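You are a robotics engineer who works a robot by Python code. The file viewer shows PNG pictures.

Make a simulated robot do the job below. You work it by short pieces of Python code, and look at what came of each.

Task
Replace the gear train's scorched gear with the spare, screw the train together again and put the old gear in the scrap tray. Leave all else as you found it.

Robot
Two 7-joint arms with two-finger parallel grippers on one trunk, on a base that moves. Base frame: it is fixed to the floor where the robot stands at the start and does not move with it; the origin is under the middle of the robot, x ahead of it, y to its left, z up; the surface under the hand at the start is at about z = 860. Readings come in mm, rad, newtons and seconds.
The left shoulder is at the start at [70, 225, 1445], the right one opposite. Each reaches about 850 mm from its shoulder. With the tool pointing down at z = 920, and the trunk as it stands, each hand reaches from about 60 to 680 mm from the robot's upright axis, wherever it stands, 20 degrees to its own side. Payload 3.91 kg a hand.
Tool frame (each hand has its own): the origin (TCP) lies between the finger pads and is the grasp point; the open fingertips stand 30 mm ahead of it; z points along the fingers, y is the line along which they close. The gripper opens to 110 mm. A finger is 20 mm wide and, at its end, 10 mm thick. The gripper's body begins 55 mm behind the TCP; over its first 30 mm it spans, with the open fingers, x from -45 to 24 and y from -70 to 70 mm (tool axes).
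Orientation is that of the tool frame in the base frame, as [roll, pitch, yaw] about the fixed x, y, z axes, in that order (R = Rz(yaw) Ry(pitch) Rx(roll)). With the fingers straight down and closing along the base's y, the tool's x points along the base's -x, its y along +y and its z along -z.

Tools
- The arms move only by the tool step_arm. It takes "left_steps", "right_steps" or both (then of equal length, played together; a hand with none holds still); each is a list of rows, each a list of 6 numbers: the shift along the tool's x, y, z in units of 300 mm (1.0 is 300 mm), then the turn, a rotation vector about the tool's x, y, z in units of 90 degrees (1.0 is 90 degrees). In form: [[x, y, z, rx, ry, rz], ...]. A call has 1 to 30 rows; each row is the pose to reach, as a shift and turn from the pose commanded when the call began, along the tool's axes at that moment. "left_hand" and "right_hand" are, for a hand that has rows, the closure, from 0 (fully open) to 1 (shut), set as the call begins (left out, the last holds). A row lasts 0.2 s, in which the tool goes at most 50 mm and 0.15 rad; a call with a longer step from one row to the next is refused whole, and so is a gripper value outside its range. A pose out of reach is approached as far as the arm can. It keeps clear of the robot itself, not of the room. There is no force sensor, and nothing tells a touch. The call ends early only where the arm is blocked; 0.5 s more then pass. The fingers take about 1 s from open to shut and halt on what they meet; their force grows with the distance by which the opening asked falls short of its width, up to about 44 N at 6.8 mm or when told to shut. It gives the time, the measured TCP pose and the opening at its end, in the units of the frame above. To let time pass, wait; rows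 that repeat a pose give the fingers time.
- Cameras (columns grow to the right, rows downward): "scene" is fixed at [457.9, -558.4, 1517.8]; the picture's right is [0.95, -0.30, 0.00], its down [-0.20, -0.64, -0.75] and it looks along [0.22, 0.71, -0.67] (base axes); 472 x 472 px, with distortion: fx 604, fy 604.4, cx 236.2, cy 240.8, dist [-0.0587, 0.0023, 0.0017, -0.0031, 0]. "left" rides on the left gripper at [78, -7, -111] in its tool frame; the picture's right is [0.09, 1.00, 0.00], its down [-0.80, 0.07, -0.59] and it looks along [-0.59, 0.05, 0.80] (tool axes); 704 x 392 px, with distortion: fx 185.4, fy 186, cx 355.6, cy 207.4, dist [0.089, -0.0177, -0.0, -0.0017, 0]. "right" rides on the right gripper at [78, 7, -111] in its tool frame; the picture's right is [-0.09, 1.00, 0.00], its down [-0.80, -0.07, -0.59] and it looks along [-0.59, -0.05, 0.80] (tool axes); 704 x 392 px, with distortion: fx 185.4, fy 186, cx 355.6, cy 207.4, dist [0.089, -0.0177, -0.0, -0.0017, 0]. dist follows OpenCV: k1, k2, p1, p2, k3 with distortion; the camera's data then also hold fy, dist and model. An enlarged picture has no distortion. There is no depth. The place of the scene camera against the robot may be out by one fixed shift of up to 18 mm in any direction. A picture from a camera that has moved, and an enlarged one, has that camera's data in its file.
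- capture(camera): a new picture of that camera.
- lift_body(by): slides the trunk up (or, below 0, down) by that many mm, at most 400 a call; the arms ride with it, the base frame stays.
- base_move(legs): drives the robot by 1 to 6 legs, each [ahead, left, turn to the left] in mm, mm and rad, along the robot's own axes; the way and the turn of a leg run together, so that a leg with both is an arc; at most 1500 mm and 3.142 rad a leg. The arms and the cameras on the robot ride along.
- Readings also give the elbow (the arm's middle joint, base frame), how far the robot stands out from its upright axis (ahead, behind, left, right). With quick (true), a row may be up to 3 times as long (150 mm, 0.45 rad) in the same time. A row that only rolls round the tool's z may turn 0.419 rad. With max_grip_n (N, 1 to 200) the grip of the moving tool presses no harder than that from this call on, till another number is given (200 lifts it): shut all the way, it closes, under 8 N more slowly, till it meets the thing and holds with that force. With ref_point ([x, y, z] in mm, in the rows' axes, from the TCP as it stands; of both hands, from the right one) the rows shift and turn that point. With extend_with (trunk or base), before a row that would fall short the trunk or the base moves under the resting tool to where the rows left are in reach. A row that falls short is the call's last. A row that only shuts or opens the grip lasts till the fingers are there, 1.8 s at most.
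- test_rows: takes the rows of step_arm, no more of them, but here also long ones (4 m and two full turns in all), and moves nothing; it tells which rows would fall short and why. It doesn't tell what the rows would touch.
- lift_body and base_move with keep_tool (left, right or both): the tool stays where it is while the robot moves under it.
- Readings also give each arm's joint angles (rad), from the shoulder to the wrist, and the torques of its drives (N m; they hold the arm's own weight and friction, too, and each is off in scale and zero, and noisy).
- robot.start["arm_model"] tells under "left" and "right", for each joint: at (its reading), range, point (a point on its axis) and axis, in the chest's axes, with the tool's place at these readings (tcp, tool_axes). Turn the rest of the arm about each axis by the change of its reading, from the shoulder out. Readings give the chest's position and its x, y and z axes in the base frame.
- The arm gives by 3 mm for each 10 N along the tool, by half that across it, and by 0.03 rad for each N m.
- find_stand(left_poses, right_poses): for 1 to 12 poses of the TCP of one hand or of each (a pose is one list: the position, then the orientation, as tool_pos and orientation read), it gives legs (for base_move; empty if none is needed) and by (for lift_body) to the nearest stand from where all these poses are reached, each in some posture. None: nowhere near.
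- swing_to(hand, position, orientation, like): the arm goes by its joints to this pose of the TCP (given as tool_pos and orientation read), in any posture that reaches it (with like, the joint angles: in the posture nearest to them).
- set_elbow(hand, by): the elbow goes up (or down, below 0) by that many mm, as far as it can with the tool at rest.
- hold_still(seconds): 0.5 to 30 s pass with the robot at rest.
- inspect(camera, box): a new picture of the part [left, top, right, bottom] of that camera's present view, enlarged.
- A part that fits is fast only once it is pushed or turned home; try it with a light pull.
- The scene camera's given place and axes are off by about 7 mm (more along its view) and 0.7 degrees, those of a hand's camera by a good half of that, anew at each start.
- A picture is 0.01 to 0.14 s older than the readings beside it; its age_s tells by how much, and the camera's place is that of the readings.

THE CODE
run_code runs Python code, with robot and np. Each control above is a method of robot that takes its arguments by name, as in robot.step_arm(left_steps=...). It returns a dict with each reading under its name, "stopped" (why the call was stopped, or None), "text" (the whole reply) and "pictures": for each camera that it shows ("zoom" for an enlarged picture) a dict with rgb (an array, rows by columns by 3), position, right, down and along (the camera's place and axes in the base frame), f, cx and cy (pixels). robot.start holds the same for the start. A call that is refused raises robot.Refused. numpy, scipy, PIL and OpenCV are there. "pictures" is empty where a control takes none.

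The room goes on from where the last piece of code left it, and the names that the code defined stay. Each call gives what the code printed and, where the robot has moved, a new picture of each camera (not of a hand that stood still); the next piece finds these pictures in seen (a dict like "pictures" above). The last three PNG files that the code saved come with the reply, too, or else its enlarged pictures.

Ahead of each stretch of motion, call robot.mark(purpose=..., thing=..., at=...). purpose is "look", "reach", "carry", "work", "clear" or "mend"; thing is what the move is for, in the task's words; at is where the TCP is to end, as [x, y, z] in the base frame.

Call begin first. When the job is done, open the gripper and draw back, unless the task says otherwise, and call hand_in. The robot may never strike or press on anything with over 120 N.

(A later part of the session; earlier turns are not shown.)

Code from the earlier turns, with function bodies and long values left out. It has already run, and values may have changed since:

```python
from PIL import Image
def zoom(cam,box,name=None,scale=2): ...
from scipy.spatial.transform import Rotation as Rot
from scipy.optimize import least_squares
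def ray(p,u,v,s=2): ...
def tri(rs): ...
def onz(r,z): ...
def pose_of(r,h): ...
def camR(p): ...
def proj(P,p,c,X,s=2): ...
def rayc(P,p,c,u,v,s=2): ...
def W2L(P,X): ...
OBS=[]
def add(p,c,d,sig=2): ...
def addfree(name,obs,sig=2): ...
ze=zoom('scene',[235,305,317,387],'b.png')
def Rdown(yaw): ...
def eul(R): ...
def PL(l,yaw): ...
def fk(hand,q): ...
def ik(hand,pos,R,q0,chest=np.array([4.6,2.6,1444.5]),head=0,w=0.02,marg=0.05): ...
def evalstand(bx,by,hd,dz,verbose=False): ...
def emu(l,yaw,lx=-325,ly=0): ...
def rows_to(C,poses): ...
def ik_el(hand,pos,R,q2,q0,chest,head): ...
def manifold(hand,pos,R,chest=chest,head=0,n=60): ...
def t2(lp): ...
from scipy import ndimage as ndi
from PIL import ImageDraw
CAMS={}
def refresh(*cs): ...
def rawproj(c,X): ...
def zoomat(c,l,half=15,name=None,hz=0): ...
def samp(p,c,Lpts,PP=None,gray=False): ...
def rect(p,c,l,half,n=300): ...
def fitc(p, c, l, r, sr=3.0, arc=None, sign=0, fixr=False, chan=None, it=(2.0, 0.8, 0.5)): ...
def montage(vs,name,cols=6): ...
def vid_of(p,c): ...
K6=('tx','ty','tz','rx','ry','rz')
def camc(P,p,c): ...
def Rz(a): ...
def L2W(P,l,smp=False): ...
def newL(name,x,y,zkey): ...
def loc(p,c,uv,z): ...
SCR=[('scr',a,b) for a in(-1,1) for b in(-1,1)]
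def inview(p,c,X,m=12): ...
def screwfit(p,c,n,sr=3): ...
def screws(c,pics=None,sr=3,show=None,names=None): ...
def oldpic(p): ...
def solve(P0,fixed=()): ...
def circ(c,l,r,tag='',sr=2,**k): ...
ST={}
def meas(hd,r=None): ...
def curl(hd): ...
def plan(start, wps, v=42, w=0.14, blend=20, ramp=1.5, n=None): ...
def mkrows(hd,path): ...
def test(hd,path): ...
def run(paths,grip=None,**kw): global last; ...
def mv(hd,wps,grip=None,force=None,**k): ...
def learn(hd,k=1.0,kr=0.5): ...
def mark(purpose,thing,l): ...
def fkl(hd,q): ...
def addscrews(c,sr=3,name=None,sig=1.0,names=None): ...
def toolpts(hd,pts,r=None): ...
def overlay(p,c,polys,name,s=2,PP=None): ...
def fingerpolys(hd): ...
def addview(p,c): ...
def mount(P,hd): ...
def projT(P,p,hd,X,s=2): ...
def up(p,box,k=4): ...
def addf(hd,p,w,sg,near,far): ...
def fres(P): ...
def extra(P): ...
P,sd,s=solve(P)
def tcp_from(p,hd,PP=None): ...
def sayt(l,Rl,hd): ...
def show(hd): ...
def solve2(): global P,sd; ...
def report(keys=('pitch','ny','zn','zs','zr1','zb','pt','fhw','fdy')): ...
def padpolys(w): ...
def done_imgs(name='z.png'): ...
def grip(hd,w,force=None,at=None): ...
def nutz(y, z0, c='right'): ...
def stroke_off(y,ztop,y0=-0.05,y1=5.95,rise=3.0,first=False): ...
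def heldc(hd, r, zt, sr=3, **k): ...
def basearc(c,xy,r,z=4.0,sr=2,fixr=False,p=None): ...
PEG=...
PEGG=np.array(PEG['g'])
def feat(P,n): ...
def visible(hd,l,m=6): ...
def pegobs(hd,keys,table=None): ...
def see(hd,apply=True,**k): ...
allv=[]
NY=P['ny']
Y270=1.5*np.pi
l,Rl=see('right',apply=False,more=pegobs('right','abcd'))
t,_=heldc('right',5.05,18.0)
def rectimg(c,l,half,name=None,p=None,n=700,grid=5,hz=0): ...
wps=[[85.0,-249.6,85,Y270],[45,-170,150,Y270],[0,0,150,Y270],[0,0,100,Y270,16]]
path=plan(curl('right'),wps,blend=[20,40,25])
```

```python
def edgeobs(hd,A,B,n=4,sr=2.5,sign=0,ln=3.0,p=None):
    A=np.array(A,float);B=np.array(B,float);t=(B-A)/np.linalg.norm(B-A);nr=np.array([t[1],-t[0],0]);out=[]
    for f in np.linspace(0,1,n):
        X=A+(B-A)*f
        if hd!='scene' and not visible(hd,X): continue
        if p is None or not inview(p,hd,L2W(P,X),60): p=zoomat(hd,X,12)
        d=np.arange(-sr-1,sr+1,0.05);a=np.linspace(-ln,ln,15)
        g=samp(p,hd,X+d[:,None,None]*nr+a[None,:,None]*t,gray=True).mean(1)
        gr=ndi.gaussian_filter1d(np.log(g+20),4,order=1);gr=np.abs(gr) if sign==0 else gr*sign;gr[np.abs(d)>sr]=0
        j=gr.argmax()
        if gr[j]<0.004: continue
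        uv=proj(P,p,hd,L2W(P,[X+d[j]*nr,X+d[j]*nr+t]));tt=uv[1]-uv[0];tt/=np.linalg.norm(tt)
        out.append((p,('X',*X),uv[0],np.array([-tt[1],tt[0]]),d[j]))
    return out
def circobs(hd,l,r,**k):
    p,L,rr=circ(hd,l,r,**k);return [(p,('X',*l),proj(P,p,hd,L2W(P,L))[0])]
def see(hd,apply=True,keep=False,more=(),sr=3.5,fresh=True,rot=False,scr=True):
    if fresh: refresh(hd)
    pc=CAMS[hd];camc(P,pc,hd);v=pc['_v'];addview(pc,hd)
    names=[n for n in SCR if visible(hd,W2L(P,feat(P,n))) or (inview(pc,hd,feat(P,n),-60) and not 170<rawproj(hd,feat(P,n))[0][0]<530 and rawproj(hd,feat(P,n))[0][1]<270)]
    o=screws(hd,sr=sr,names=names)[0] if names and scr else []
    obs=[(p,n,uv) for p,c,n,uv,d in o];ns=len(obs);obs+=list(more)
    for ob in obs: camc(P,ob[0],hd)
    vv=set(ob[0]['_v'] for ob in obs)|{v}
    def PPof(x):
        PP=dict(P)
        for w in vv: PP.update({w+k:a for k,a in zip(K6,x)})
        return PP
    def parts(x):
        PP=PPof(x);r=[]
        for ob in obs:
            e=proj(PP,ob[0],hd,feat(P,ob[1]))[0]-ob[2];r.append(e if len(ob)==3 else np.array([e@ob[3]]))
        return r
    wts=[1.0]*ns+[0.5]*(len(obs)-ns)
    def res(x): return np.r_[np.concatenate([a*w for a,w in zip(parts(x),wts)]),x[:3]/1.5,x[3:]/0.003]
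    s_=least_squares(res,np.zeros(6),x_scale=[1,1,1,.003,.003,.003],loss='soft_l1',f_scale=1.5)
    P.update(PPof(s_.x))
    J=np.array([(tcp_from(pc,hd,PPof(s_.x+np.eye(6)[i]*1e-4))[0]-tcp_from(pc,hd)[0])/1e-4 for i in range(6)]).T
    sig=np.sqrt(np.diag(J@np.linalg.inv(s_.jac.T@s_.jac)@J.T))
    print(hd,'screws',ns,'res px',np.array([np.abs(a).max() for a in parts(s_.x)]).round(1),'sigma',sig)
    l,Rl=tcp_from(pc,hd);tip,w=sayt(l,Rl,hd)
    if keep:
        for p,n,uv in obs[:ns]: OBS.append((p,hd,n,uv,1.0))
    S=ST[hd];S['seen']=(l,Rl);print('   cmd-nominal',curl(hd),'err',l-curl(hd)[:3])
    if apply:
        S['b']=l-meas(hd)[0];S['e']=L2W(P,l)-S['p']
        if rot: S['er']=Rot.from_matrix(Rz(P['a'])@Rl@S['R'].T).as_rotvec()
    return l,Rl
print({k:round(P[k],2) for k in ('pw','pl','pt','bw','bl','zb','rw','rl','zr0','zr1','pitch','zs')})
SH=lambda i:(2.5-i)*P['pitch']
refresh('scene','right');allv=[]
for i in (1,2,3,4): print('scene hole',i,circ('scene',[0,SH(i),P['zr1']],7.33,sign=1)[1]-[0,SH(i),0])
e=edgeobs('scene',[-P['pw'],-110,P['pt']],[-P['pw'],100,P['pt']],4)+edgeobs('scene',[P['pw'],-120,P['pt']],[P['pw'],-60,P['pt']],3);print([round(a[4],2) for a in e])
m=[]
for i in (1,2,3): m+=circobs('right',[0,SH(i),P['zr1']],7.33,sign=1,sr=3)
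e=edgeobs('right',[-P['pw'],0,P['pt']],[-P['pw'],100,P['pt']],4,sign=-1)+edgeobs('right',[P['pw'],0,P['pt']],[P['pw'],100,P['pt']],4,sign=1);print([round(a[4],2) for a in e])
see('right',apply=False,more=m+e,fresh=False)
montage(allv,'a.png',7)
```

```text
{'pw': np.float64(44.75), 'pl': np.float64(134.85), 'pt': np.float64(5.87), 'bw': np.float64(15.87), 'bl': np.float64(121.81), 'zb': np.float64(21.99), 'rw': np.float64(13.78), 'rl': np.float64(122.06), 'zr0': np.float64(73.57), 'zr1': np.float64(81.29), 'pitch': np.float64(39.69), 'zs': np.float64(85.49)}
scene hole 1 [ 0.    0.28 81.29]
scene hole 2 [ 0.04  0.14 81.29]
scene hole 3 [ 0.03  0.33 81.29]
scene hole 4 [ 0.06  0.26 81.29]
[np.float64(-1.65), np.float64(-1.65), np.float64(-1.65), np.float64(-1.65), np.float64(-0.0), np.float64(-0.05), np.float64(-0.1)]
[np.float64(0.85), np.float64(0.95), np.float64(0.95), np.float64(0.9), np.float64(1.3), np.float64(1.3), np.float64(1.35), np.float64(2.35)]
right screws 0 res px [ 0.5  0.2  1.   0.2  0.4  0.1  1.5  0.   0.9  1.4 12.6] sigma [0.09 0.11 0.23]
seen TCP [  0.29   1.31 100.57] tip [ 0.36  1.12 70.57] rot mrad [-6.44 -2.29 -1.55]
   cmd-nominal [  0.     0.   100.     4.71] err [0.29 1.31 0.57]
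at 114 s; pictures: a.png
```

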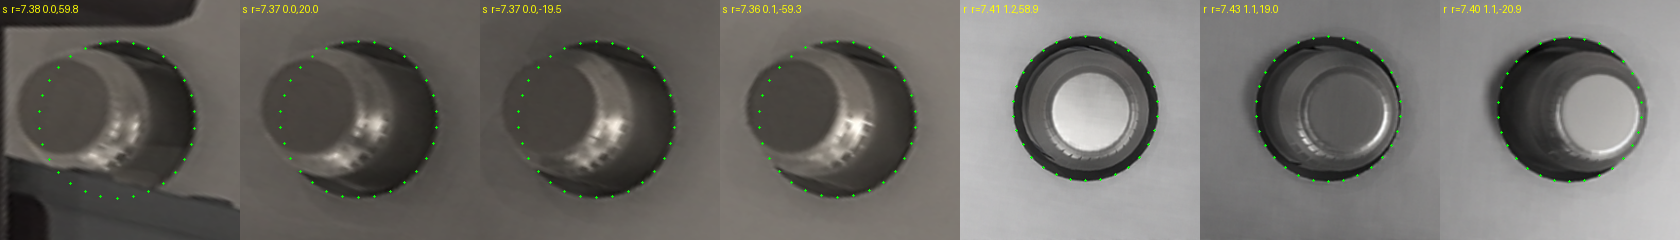

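```python
mark('carry','bridge of the gear train',[145,-293,38])
grip('right',0)
refresh('right');allv=[];m=[]
for i in (1,2,3): m+=circobs('right',[0,SH(i)+0.1,P['zr1']],7.33,sign=1,sr=3)
e=edgeobs('right',[-P['pw'],0,P['pt']],[-P['pw'],100,P['pt']],4,sign=-1)+edgeobs('right',[P['pw'],0,P['pt']],[P['pw'],70,P['pt']],3,sign=1)
l,Rl=see('right',apply=False,more=m+e,fresh=False)
BR_T=[Rl.T@(np.array([0,SH(i),P['zr1']])-l) for i in (1,2,3)];print(BR_T)
mv('right',[[0,0,128,Y270]],v=6)
refresh('scene');p=zoomat('scene',[0,0,70],110,'b.png')
```

```text
right t 115.0 at [ -0.59  -0.59 100.88] yaw 4.712 dev [-0.59 -0.59  0.88] rot [ 0.1 -0.6 -4.1] grip 27.3 q [ 1.26  0.18 -2.    1.69 -1.12 -0.36 -1.66] 
right screws 0 res px [0.2 0.3 0.3 0.5 0.6 0.2 0.3 0.6 0.1 0.2] sigma [0.09 0.1  0.22]
seen TCP [  0.04   0.94 100.79] tip [ 0.06  0.91 70.79] rot mrad [-0.94 -0.62 -3.35]
   cmd-nominal [  0.     0.   100.     4.71] err [0.04 0.94 0.79]
[array([58.61, -0.25, 19.44]), array([18.92, -0.12, 19.48]), array([-20.76,   0.02,  19.52])]
right t 116.7 at [ -0.23  -0.36 129.48] yaw 4.712 dev [-0.23 -0.36  1.48] rot [-1.6 -2.  -4.1] grip 27.3 q [ 1.3   0.2  -1.96  1.76 -1.18 -0.34 -1.6 ]
at 117 s; pictures: scene, right, b.png
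```

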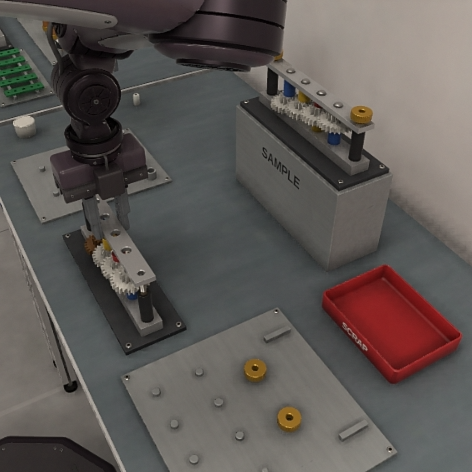

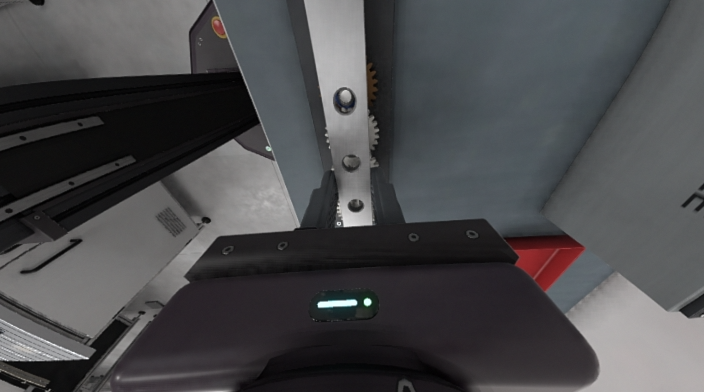

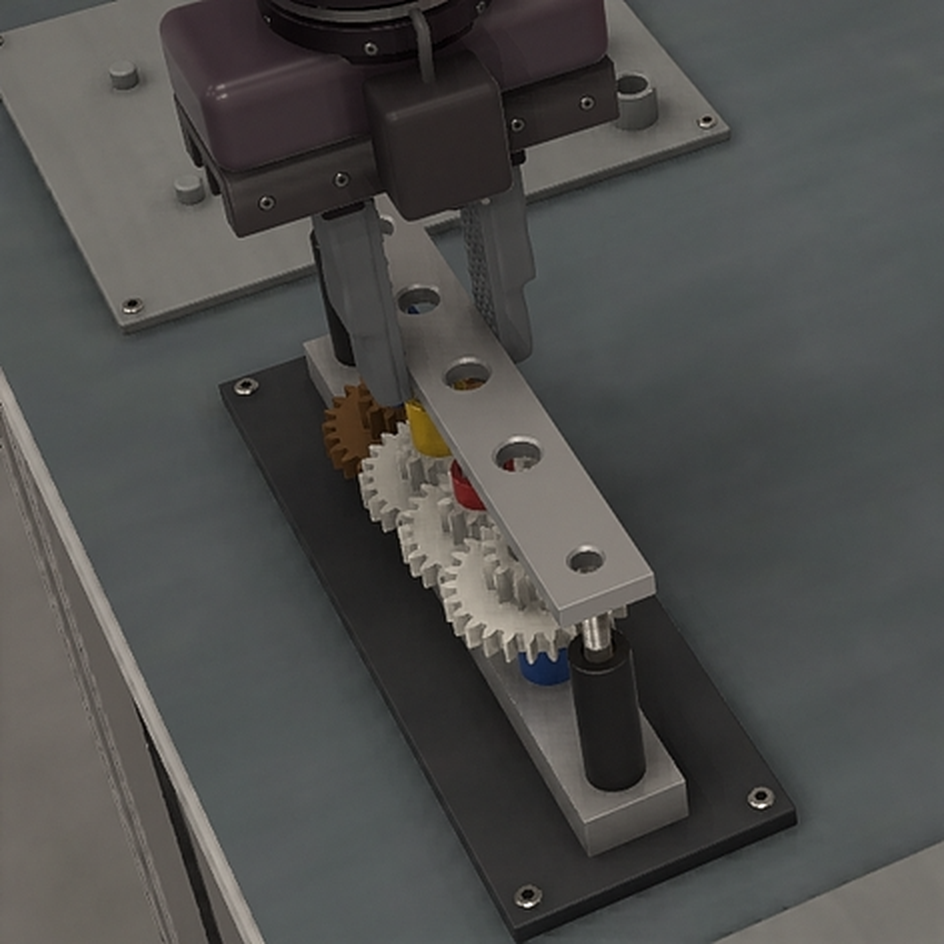

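```python
wps=[[8,-5,145,Y270],[90,-110,140,Y270],[145,-293,95,Y270],[145,-293,52,Y270,20],[145,-293,39.6,Y270,7]]
path=plan(curl('right'),wps,blend=[8,50,30,3]);print(len(path),test('right',path))
run({'right':path})
allv=[]
l,Rl=see('right',apply=False,more=pegobs('right','abcd'))
for t in BR_T: print(l+Rl@t)
refresh('scene');p=zoomat('scene',[145,-293,15],125,'b.png')
```

```text
14 every row is in reach
right t 120.0 at [ 144.16 -295.67   39.48] yaw 4.712 dev [-0.84 -2.67 -0.12] rot [-1.8 -1.  -2.1] grip 27.3 q [ 1.28  0.7  -2.13  1.29 -0.79 -0.03 -2.5 ] 
right screws 0 res px [0.4 0.  0.4 0.4] sigma [0.25 0.23 0.5 ]
seen TCP [ 145.16 -294.2    39.45] tip [ 145.17 -294.26    9.45] rot mrad [-2.26 -0.21 -2.99]
   cmd-nominal [ 145.   -293.     39.6     4.71] err [ 0.16 -1.2  -0.15]
[ 145.09 -235.63   19.87]
[ 145.1  -275.32   19.93]
[ 145.12 -315.     19.98]
at 120 s; pictures: scene, right, b.png
```

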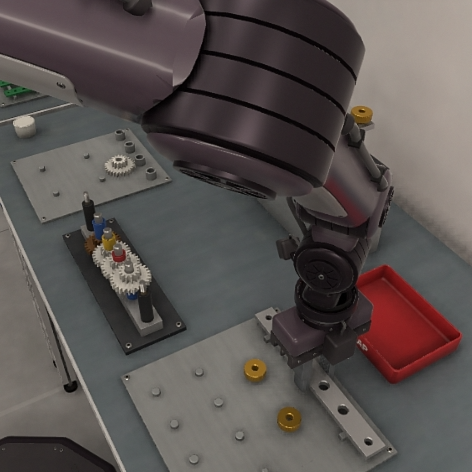

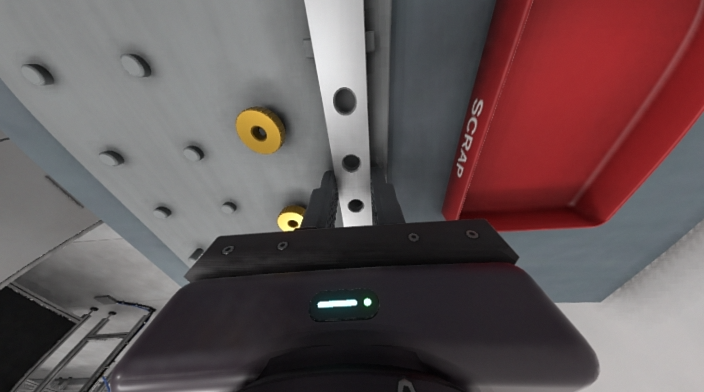

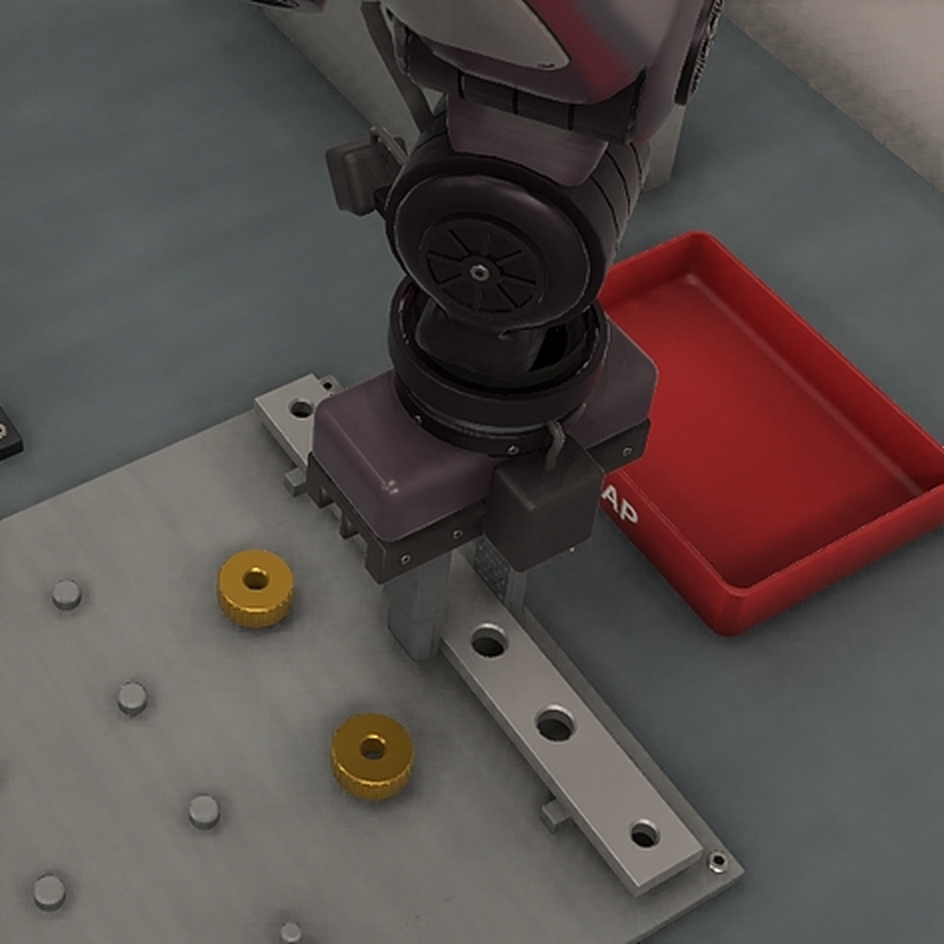

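```python
mark('clear','bridge of the gear train',[145,-293,39])
grip('right',40)
refresh('scene')
s1=zoomat('scene',[0,45,60],30,'a.png',20);s2=zoomat('scene',[0,-45,60],30,'b.png',20)
allv=[]
for i in (1,2,3,4): print('shaft',i,circ('scene',[0,SH(i),P['zs']],4.37)[1:])
for i in (1,2,3): print('spacer top',i,circ('scene',[0,SH(i),72],9.2,sr=3,arc=(np.pi-0.3,2*np.pi))[1:])
for sg in (1,-1): print('stud',circ('scene',[0,sg*NY,93.5],2.9,sr=2)[1:])
montage(allv,'c.png',5)
```

```text
right t 120.8 at [ 143.89 -295.5    39.88] yaw 4.712 dev [-1.11 -2.5   0.28] rot [-1.8 -1.  -2.1] grip 40.2 q [ 1.28  0.7  -2.13  1.29 -0.79 -0.03 -2.5 ] 
shaft 1 (array([ 0.02, 59.62, 85.49]), np.float64(4.389289265974209))
shaft 2 (array([ 0.07, 20.07, 85.49]), np.float64(4.394784818431869))
shaft 3 (array([  0.1 , -19.78,  85.49]), np.float64(4.345813032257202))
shaft 4 (array([  0.21, -59.22,  85.49]), np.float64(4.4484784691507135))
spacer top 1 (array([-0.15, 59.31, 72.  ]), np.float64(9.435948007243635))
spacer top 2 (array([-0.14, 19.45, 72.  ]), np.float64(9.531878663227339))
spacer top 3 (array([ -0.2 , -20.15,  72.  ]), np.float64(9.4331307774462))
stud (array([ -0.08, 108.22,  93.5 ]), np.float64(2.9360432077960303))
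stud (array([  -0.04, -108.19,   93.5 ]), np.float64(2.946942194356961))
at 121 s; pictures: scene, right, a.png, b.png, c.png
```

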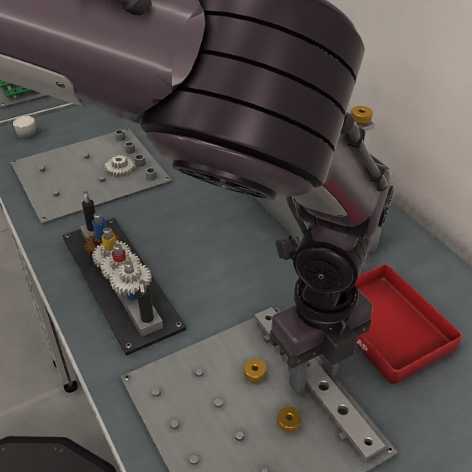

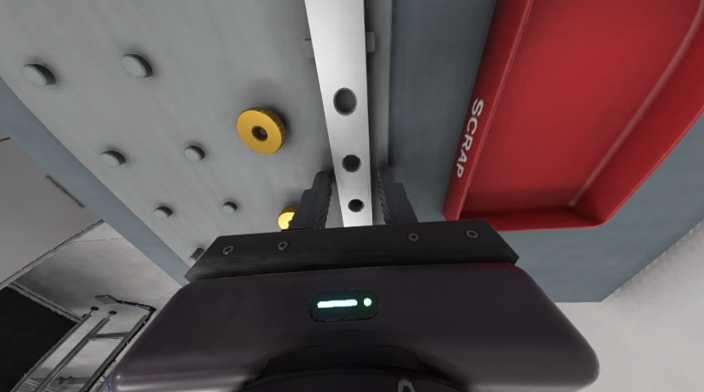

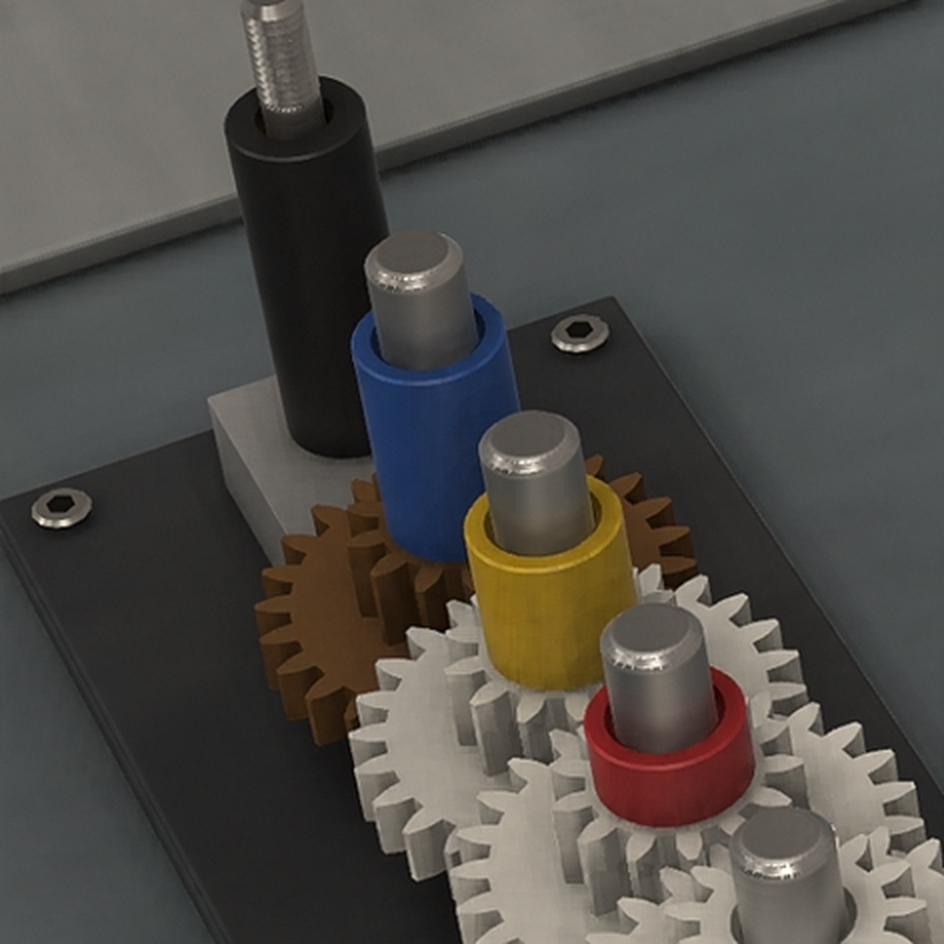

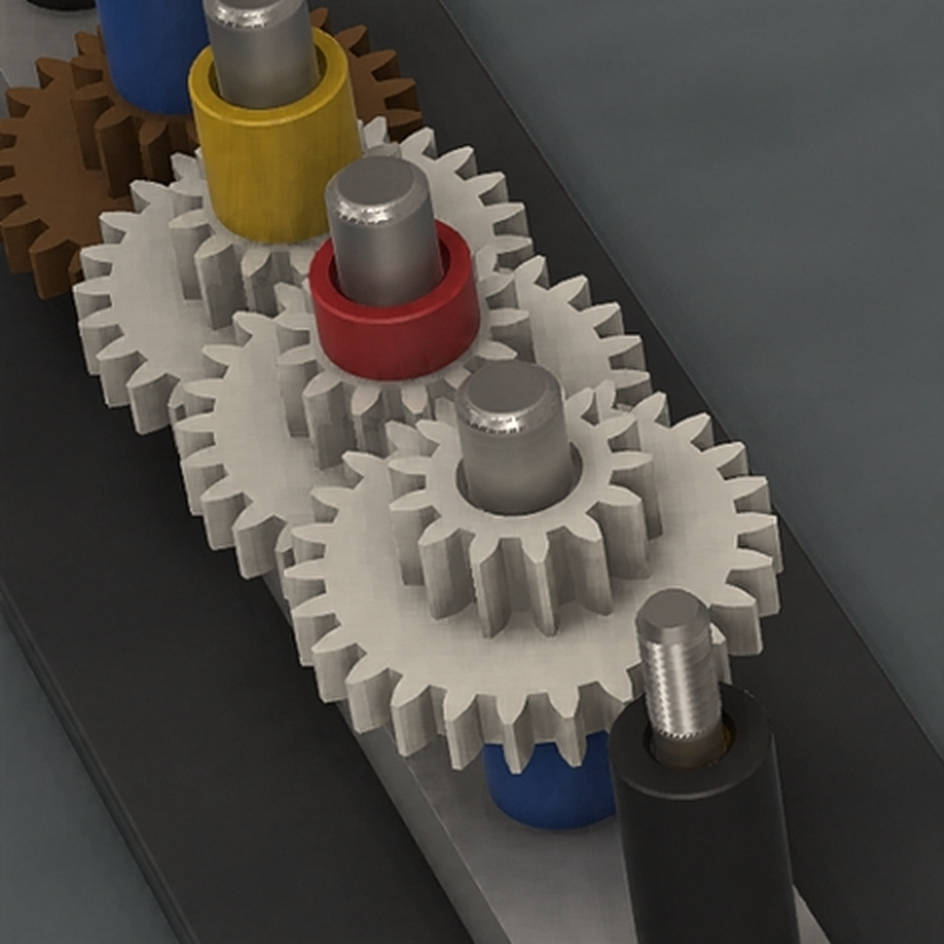

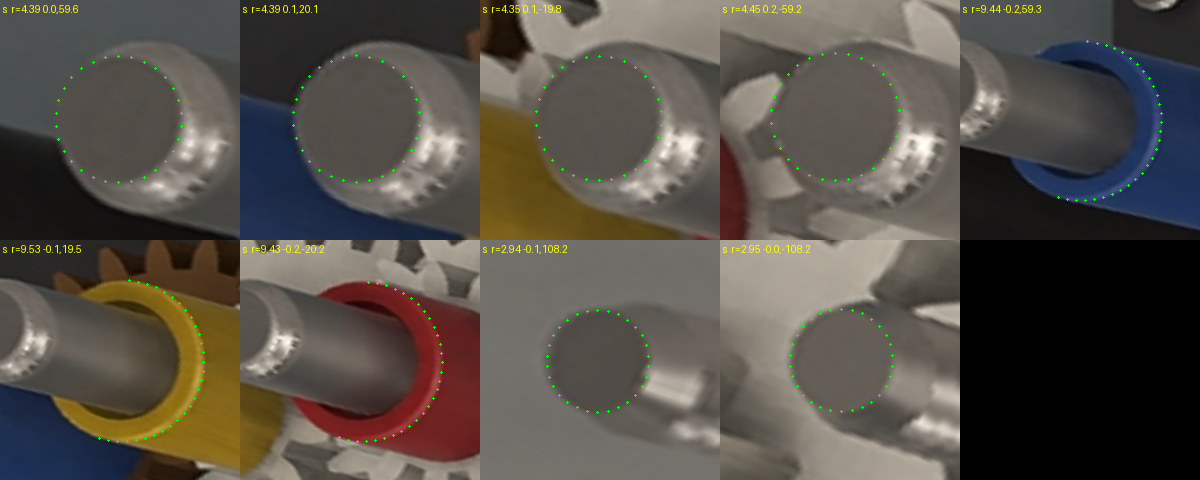

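```python
SHP={1:(0.0,59.6),2:(0.05,20.05),3:(0.1,-19.8),4:(0.2,-59.25)}
def trainobs(hd,shafts=(1,2,3,4),edges=True):
    refresh(hd);m=[]
    for i in shafts:
        l=[*SHP[i],P['zs']]
        if visible(hd,l): m+=circobs(hd,l,4.3,sr=2.6)
    if edges:
        cy=W2L(P,CAMS[hd]['position'])[1];y0=max(-130,cy-70);y1=min(130,cy+25)
        m+=edgeobs(hd,[-P['pw'],y0,P['pt']],[-P['pw'],y1,P['pt']],4,sign=-1)+edgeobs(hd,[P['pw'],y0,P['pt']],[P['pw'],y1,P['pt']],4,sign=1)
    return m
def go(hd,wps,blend,purpose,thing,grip=None,**k):
    path=plan(curl(hd),wps,blend=blend,**k);t=test(hd,path)
    if 'every row' not in t: print(t);raise RuntimeError('reach')
    mark(purpose,thing,wps[-1]);return run({hd:path},{hd:grip})
ST['right']['e']=Rz(P['a'])@np.array([-0.3,0.6,0])
y=SHP[3][1]
go('right',[[145,-293,85,Y270],[70,-160,145,Y270],[0,y,145,Y270],[0,y,94,Y270,15]],[20,50,22],'reach','red spacer',grip=None)
allv=[];see('right',apply=False,more=trainobs('right',(1,2,3)),fresh=False);montage(allv,'a.png')
p=zoomat('right',[0,y,70],30,'b.png')
```

```text
right t 123.9 at [ -1.   -20.18  92.68] yaw 4.712 dev [-1.   -0.38 -1.32] rot [-4.  -0.3 -3.1] grip 40.2 q [ 1.26  0.24 -2.03  1.72 -1.08 -0.38 -1.68] 
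right screws 0 res px [0.5 2.5 1.9 0.3 0.3 0.4 0.3 0.5 0.4 0.6 0.3] sigma [0.08 0.07 0.22]
seen TCP [ -0.05 -19.48  93.19] tip [ -0.19 -19.62  63.19] rot mrad [-4.67  4.62 -2.52]
   cmd-nominal [ -0.   -19.8   94.     4.71] err [-0.05  0.32 -0.81]
at 124 s; pictures: scene, right, a.png, b.png
```

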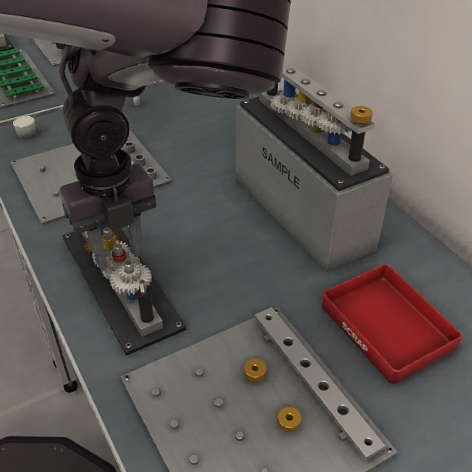

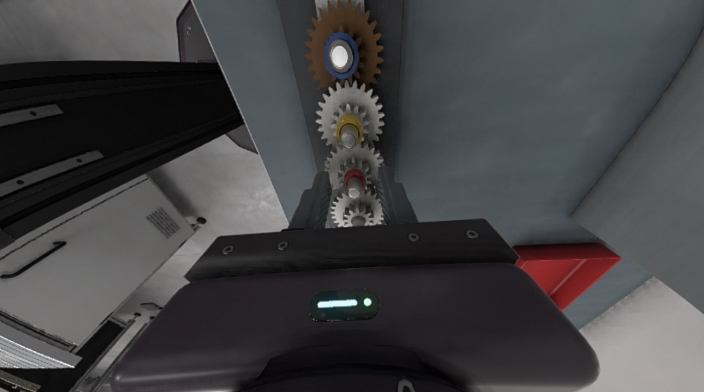

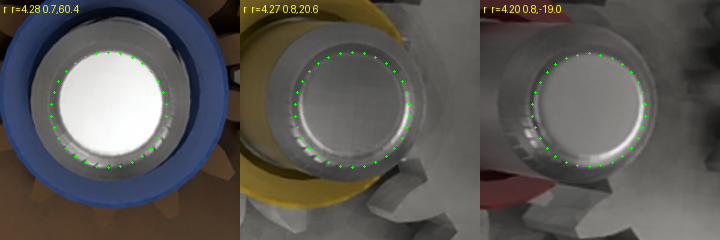

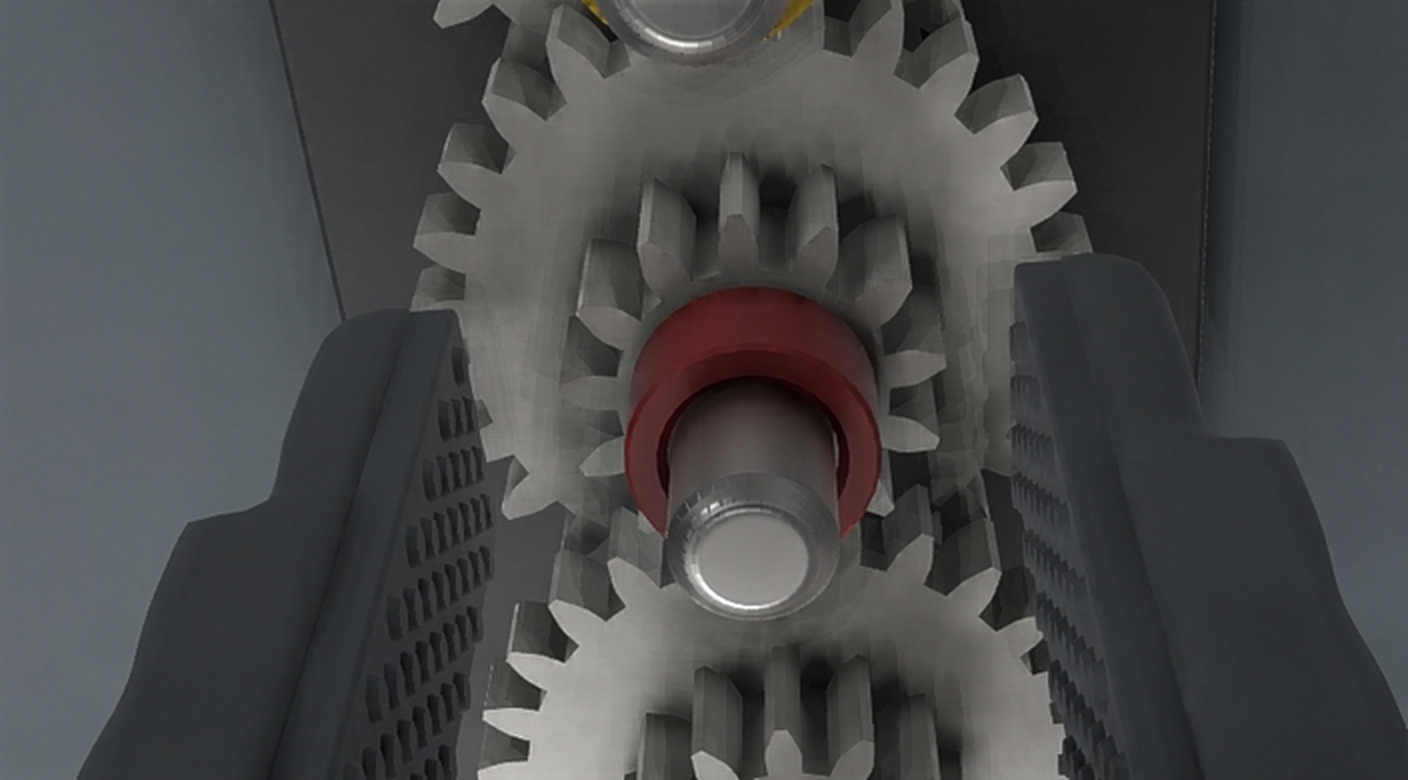

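```python
HELD={}
def carry_spacer(name,i,pk,zb):
    y=SHP[i][1];mark('carry',name+' spacer',[*PEG[pk],36])
    grip('right',0)
    allv.clear();l,Rl=see('right',apply=False,more=trainobs('right',range(1,i+1)),fresh=False)
    HELD['bot']=l[2]-zb;HELD['top']=l[2]-72
    t,rr=heldc('right',9.3,HELD['top'],arc=(0.3,2.84),sr=2)
    print('bottom below TCP',HELD['bot'])
    zc=HELD['bot']+88.5;zt=HELD['bot']+110
    ST['right']['e']=ST['right']['e']
    wps=[[0,y,zc+8,Y270,9],[0,y-25,zt,Y270],[PEG[pk][0]*0.7,-150,zt,Y270],[*PEG[pk],HELD['bot']+55,Y270],[*PEG[pk],HELD['bot']+17,Y270,18]]
    go('right',wps,[7,12,30,20],'carry',name+' spacer')
    l,Rl=see('right',apply=False,more=pegobs('right',[k for k in 'abcdef' if k!=pk and k not in USED]))
    t,rr=heldc('right',9.3,HELD['top'],sr=2,arc=(np.pi+0.5,2*np.pi-0.5));HELD['t']=t
    t2,rr=heldc('right',7.3,HELD['top'],sr=2)
    print('spacer bottom',l+Rl@np.array([t[0],t[1],HELD['bot']]),'peg',PEG[pk]);montage(allv,'a.png')
USED=set()
carry_spacer('red',3,'c',62)
```

```text
right t 124.8 at [ -0.5  -19.78  93.08] yaw 4.712 dev [-0.5   0.02 -0.92] rot [-4.  -0.3 -3.1] grip 17.0 q [ 1.26  0.24 -2.03  1.72 -1.09 -0.38 -1.68] 
right screws 0 res px [ 1.3 13.5  6.3  0.6  0.   0.1  0.6  0.8  0.3  1.1] sigma [0.15 0.07 0.31]
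seen TCP [  0.05 -20.    94.05] tip [ -0.08 -20.23  64.05] rot mrad [-7.56  4.48 -2.25]
   cmd-nominal [ -0.   -19.8   94.     4.71] err [ 0.05 -0.2   0.05]
held circle in tool [ 0.12 -0.05 22.05] r 9.63
bottom below TCP 32.04693143325562
right t 128.1 at [ -35.46 -264.88   49.58] yaw 4.712 dev [-0.46 -0.98  0.53] rot [-4.  -0.3 -3.1] grip 17.0 q [ 1.17  1.03 -2.15  1.91 -0.72 -0.47 -2.41] 
right screws 1 res px [0.4 6.1 4.4 2.3 4.4 2.5] sigma [0.16 0.12 0.16]
seen TCP [ -36.1  -264.11   48.85] tip [ -36.14 -264.23   18.85] rot mrad [-3.9   1.28 -1.48]
   cmd-nominal [ -35.   -263.9    49.05    4.71] err [-1.1  -0.21 -0.2 ]
held circle in tool [ 1.06 -0.09 22.04] r 9.56
held circle in tool [ 0.75 -0.1  22.04] r 7.10
spacer bottom [ -36.23 -263.18   16.8 ] peg (-35.0, -263.9)
at 128 s; pictures: scene, right, a.png
```

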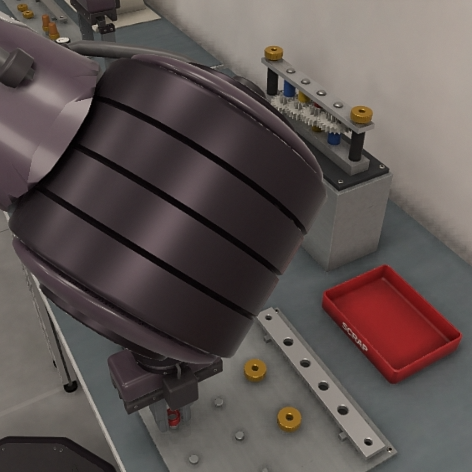

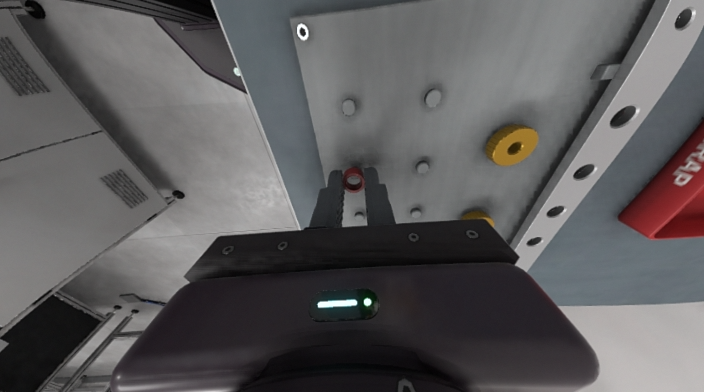

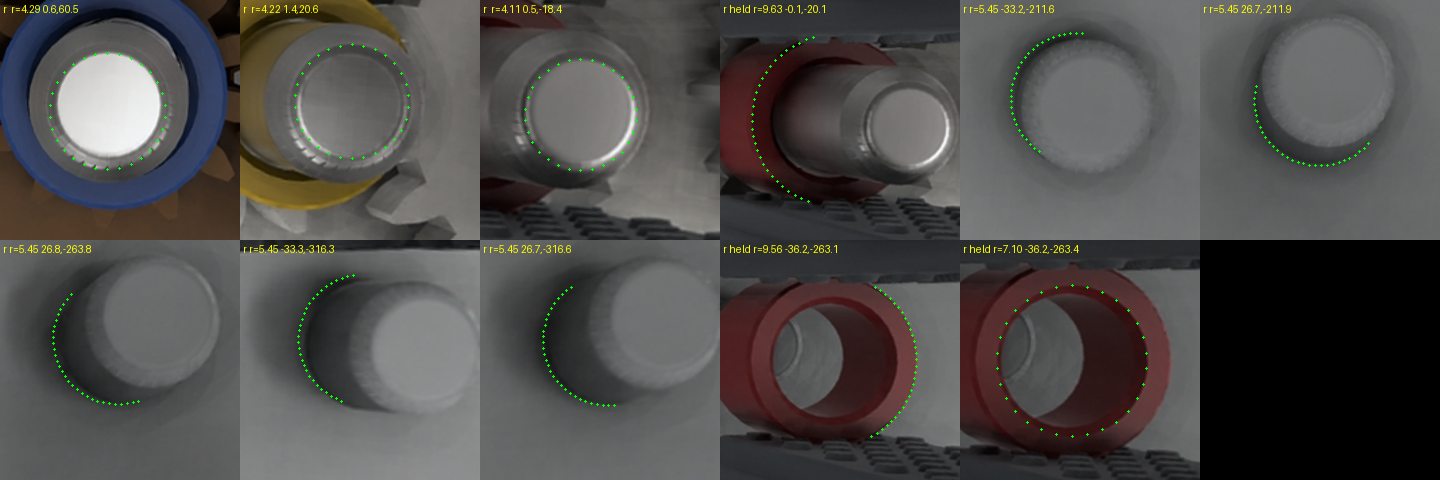

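```python
def fitmulti(p,c,l,rings,sr=2.6):
    # rings: (radius, dz, arc) ; joint search of the common axis
    l=np.array(l,float);fields=[];R_=max(r[0] for r in rings);n=int(2*(R_+sr+2)*10);half=n/20
    for r,dz,arc in rings:
        im=rect(p,c,l+[0,0,dz],half,n);g=np.log(im.mean(-1)+25)
        th=np.linspace(*(arc or (0,2*np.pi)),60,endpoint=False)
        fields.append((r,th,-ndi.gaussian_filter(g,1.5,order=(1,0)),-ndi.gaussian_filter(g,1.5,order=(0,1)),im))
    x=np.zeros(2)
    for w,st in ((sr,0.15),(0.2,0.025)):
        d=np.arange(-w,w+1e-6,st);DX,DY=np.meshgrid(d+x[0],d+x[1],indexing='ij');sc=0
        for r,th,gx,gy,_ in fields:
            co=[(half-(DX[...,None]+r*np.cos(th)))*10-0.5,(half-(DY[...,None]+r*np.sin(th)))*10-0.5]
            sc=sc+np.tanh(np.abs(ndi.map_coordinates(gx,co,order=1)*np.cos(th)+ndi.map_coordinates(gy,co,order=1)*np.sin(th))/0.03).mean(-1)
        i=np.unravel_index(sc.argmax(),sc.shape);x=np.array([DX[i],DY[i]])
    r,th,_,_,im=fields[0];k=240/n;vis=Image.fromarray(im.astype(np.uint8)).resize((240,240));dr=ImageDraw.Draw(vis)
    for t in th[::2]:
        u=(half-x[1]-r*np.sin(t))*10*k;v_=(half-x[0]-r*np.cos(t))*10*k;dr.ellipse([u-1,v_-1,u+1,v_+1],fill=(0,255,0))
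    L=l+[x[0],x[1],0];allv.append((f'{c[0]} {L[0]:.2f},{L[1]:.2f} s{sc.max():.2f}',vis));return L
SHR=[(3.72,0,None),(4.35,-0.1,None),(5.97,-1.7,None)]
def shaftfit(c,i,sr=2.6):
    l=[*SHP[i],P['zs']];p=zoomat(c,l,10);return p,fitmulti(p,c,l,SHR,sr)
def trainobs(hd,shafts=(1,2,3,4),edges=True):
    refresh(hd);m=[]
    for i in shafts:
        l=[*SHP[i],P['zs']]
        if visible(hd,l):
            p,L=shaftfit(hd,i);m.append((p,('X',*l),proj(P,p,hd,L2W(P,L))[0]))
    if edges:
        cy=W2L(P,CAMS[hd]['position'])[1];y0=max(-130,cy-70);y1=min(130,cy+25)
        m+=edgeobs(hd,[-P['pw'],y0,P['pt']],[-P['pw'],y1,P['pt']],4,sign=-1)+edgeobs(hd,[P['pw'],y0,P['pt']],[P['pw'],y1,P['pt']],4,sign=1)
    return m
PARK={}
def park_spacer(name,pk,dxy,z):
    c=curl('right');mark('carry',name+' spacer',[*PEG[pk],z])
    mv('right',[[c[0]+dxy[0],c[1]+dxy[1],c[2]-4,Y270],[c[0]+dxy[0],c[1]+dxy[1],z,Y270]],v=6,blend=2)
    allv.clear();l,Rl=see('right',apply=False,more=pegobs('right',[k for k in 'abcdef' if k!=pk and k not in USED]))
    t,rr=heldc('right',7.1,HELD['top'],sr=2);b=l+Rl@np.array([t[0],t[1],HELD['bot']]);print('spacer bottom',b)
    if b[2]>5.6: raise RuntimeError('not down')
    mark('clear',name+' spacer',[*PEG[pk],z]);grip('right',33);USED.add(pk)
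    PARK[name]=dict(pk=pk,cmd=curl('right'),e=ST['right']['e'].copy(),seen=l)
def reach_spacer(name,i,z):
    c=curl('right');y=SHP[i][1]
    go('right',[[c[0],c[1],c[2]+45,Y270],[-10,-150,145,Y270],[0,y,145,Y270],[0,y,z,Y270,15]],[20,40,22],'reach',name+' spacer')
    allv.clear();see('right',apply=False,more=trainobs('right',range(1,i+1)),fresh=False);montage(allv,'a.png')
HELD['bot']=31.4;HELD['top']=21.4
park_spacer('red','c',(0.9,-0.4),35.7)
reach_spacer('yellow',2,90)
```

```text
right t 129.4 at [ -33.73 -265.37   34.98] yaw 4.712 dev [ 0.37 -1.07 -0.72] rot [-4.5  1.7 -3.1] grip 17.0 q [ 1.15  1.   -2.15  1.86 -0.68 -0.46 -2.42] 
right screws 1 res px [0.4 7.2 4.1 2.9] sigma [0.17 0.11 0.26]
seen TCP [ -34.26 -264.8    35.52] tip [ -34.3  -264.94    5.52] rot mrad [-4.87  1.36 -1.32]
   cmd-nominal [ -34.1  -264.3    35.7     4.71] err [-0.16 -0.5  -0.18]
held circle in tool [ 0.85  0.01 21.4 ] r 6.88
spacer bottom [ -34.29 -264.1     4.12]
right t 130.1 at [ -35.54 -264.76   35.68] yaw 4.712 dev [-1.44 -0.46 -0.02] rot [-4.  -0.3 -3.1] grip 33.0 q [ 1.14  1.   -2.16  1.86 -0.68 -0.46 -2.42] 
right t 133.2 at [-0.3  19.84 89.88] yaw 4.712 dev [-0.3  -0.21 -0.12] rot [-6.4  1.2 -3.1] grip 33.0 q [ 1.19  0.13 -1.96  1.6  -1.14 -0.39 -1.68] 
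right screws 1 res px [0.6 0.8 2.3 1.2 0.3 0.1 2.2 0.6 1.1 1. ] sigma [0.09 0.12 0.27]
seen TCP [-0.55 20.67 89.23] tip [-0.55 20.51 59.23] rot mrad [-5.3   0.04 -0.92]
   cmd-nominal [-0.   20.05 90.    4.71] err [-0.55  0.62 -0.77]
at 133 s; pictures: scene, right, a.png
```

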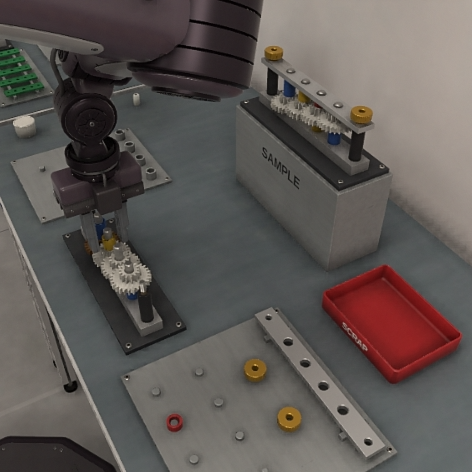

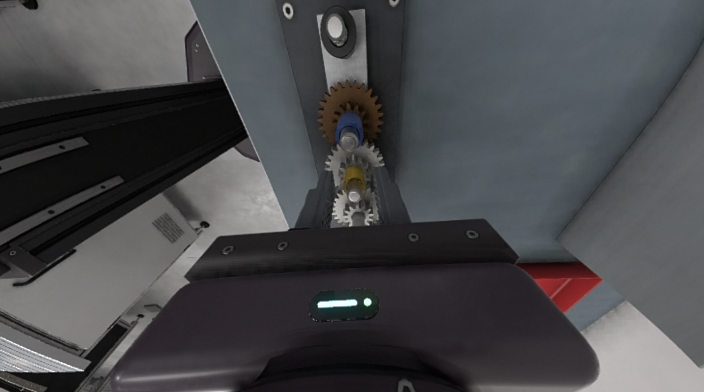

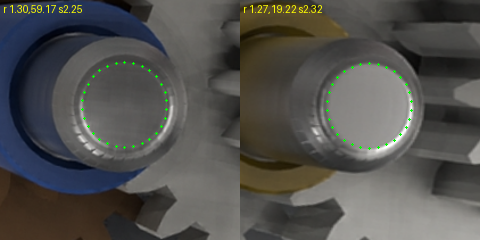

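```python
def carry_spacer(name,i,pk,zb):
    y=SHP[i][1];mark('carry',name+' spacer',[*PEG[pk],36])
    l0=ST['right']['seen'][0];d=np.array([SHP[i][0],y])-l0[:2];c=curl('right')
    if np.abs(d).max()>0.5: ST['right']['e']=ST['right']['e']-Rz(P['a'])@np.r_[d*0.7,0]
    grip('right',0,at=c)
    allv.clear();l,Rl=see('right',apply=False,more=trainobs('right',range(1,i+1)),fresh=False)
    HELD['bot']=l[2]-zb;HELD['top']=l[2]-72
    print('bottom below TCP',HELD['bot'])
    zc=HELD['bot']+88.5;zt=HELD['bot']+110
    wps=[[0,y,zc+8,Y270,9],[0,y-25,zt,Y270],[PEG[pk][0]*0.7,-150,zt,Y270],[*PEG[pk],HELD['bot']+55,Y270],[*PEG[pk],HELD['bot']+17,Y270,18]]
    go('right',wps,[7,12,30,20],'carry',name+' spacer')
    l,Rl=see('right',apply=False,more=pegobs('right',[k for k in 'abcdef' if k!=pk and k not in USED]))
    t,rr=heldc('right',7.0,HELD['top'],sr=2);HELD['t']=t
    b=l+Rl@np.array([t[0],t[1],HELD['bot']]);print('spacer bottom',b,'peg',PEG[pk]);montage(allv,'a.png')
    return np.array(PEG[pk])-b[:2]
d=carry_spacer('yellow',2,'b',52);print(d)
```

```text
right t 133.9 at [ 0.23 18.09 90.98] yaw 4.712 dev [ 0.23 -1.96  0.98] rot [-2.1  0.1 -3.1] grip 16.8 q [ 1.2   0.13 -1.96  1.6  -1.14 -0.39 -1.68] 
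right screws 1 res px [ 0.3  1.4  2.3  0.1  0.3  1.4  2.8  4.9 23.4 25.3] sigma [0.11 0.15 0.39]
seen TCP [-0.34 19.75 89.17] tip [-0.34 19.75 59.17] rot mrad [-0.01  0.03 -2.39]
   cmd-nominal [-0.   20.05 90.    4.71] err [-0.34 -0.3  -0.83]
bottom below TCP 37.16607783027689
right t 137.1 at [  24.79 -213.97   54.08] yaw 4.712 dev [-0.31 -2.07 -0.09] rot [-2.1  0.1 -3.1] grip 16.8 q [ 1.21  0.81 -2.07  1.76 -0.84 -0.39 -2.26] 
right screws 4 res px [0.3 0.  0.7 0.2 3.9 3.2] sigma [0.08 0.12 0.15]
seen TCP [  24.9  -213.63   53.66] tip [  24.9  -213.54   23.66] rot mrad [ 3.08  0.17 -2.7 ]
   cmd-nominal [  25.1  -211.9    54.17    4.71] err [-0.2  -1.73 -0.51]
held circle in tool [ 0.28 -0.03 17.17] r 6.83
spacer bottom [  24.87 -213.23   16.49] peg (25.1, -211.9)
[0.23 1.33]
at 137 s; pictures: scene, right, a.png
```

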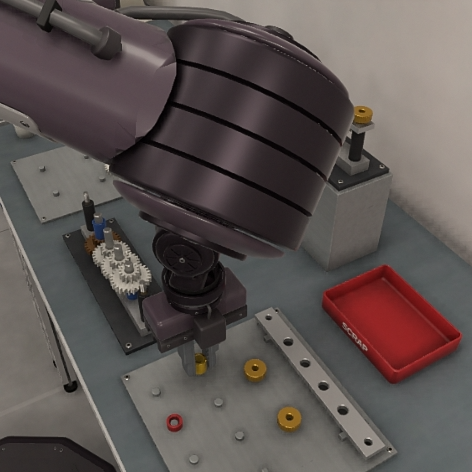

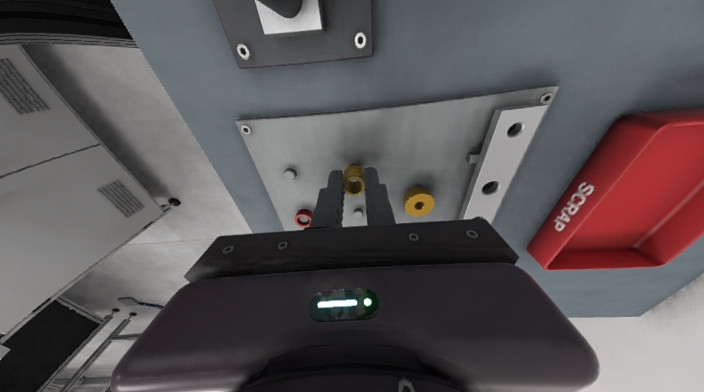

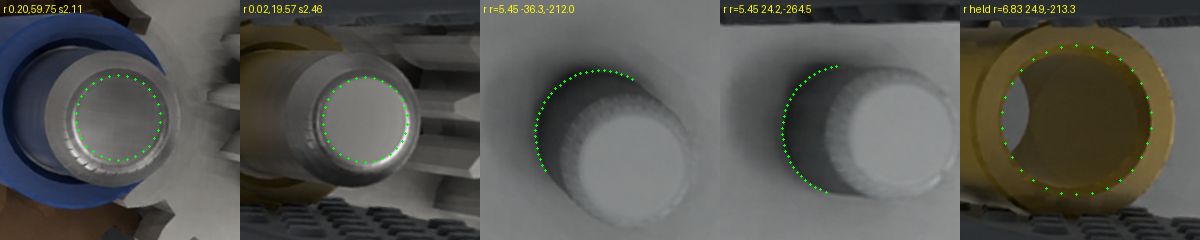

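```python
park_spacer('yellow','b',d*0.75,HELD['bot']+4.5)
ST['right']['e']=Rz(P['a'])@np.array([-0.5,1.1,-0.5])
reach_spacer('blue',1,86)
```

```text
right t 138.2 at [  25.78 -210.91   41.68] yaw 4.712 dev [ 0.51 -0.01  0.01] rot [ 0.3 -1.6 -1.1] grip 16.8 q [ 1.21  0.78 -2.11  1.74 -0.81 -0.37 -2.26] 
right screws 4 res px [0.2 0.6 1.  0.2 5.6] sigma [0.07 0.08 0.14]
seen TCP [  25.52 -211.62   41.77] tip [  25.5  -211.62   11.77] rot mrad [-0.19  0.66 -2.72]
   cmd-nominal [  25.27 -210.9    41.67    4.71] err [ 0.25 -0.71  0.1 ]
held circle in tool [ 0.27 -0.03 17.17] r 6.82
spacer bottom [  25.47 -211.35    4.6 ]
right t 138.9 at [  24.2  -212.91   40.68] yaw 4.712 dev [-1.07 -2.01 -0.99] rot [-2.1  0.1 -1.1] grip 32.9 q [ 1.21  0.78 -2.11  1.74 -0.81 -0.38 -2.26] 
right t 142.0 at [ 1.1  58.38 85.98] yaw 4.712 dev [ 1.1  -1.22 -0.02] rot [-2.1  0.1 -1.1] grip 32.9 q [ 1.2  -0.   -1.97  1.49 -1.14 -0.34 -1.65] 
right screws 2 res px [ 1.   0.1  0.6  0.   0.5  1.   1.   0.9 12.3  1.3  1.2] sigma [0.11 0.18 0.24]
seen TCP [ 1.2  59.06 85.96] tip [ 1.16 59.01 55.96] rot mrad [-1.75  1.1  -2.59]
   cmd-nominal [ 0.   59.6  86.    4.71] err [ 1.2  -0.54 -0.04]
at 142 s; pictures: scene, right, a.png
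```

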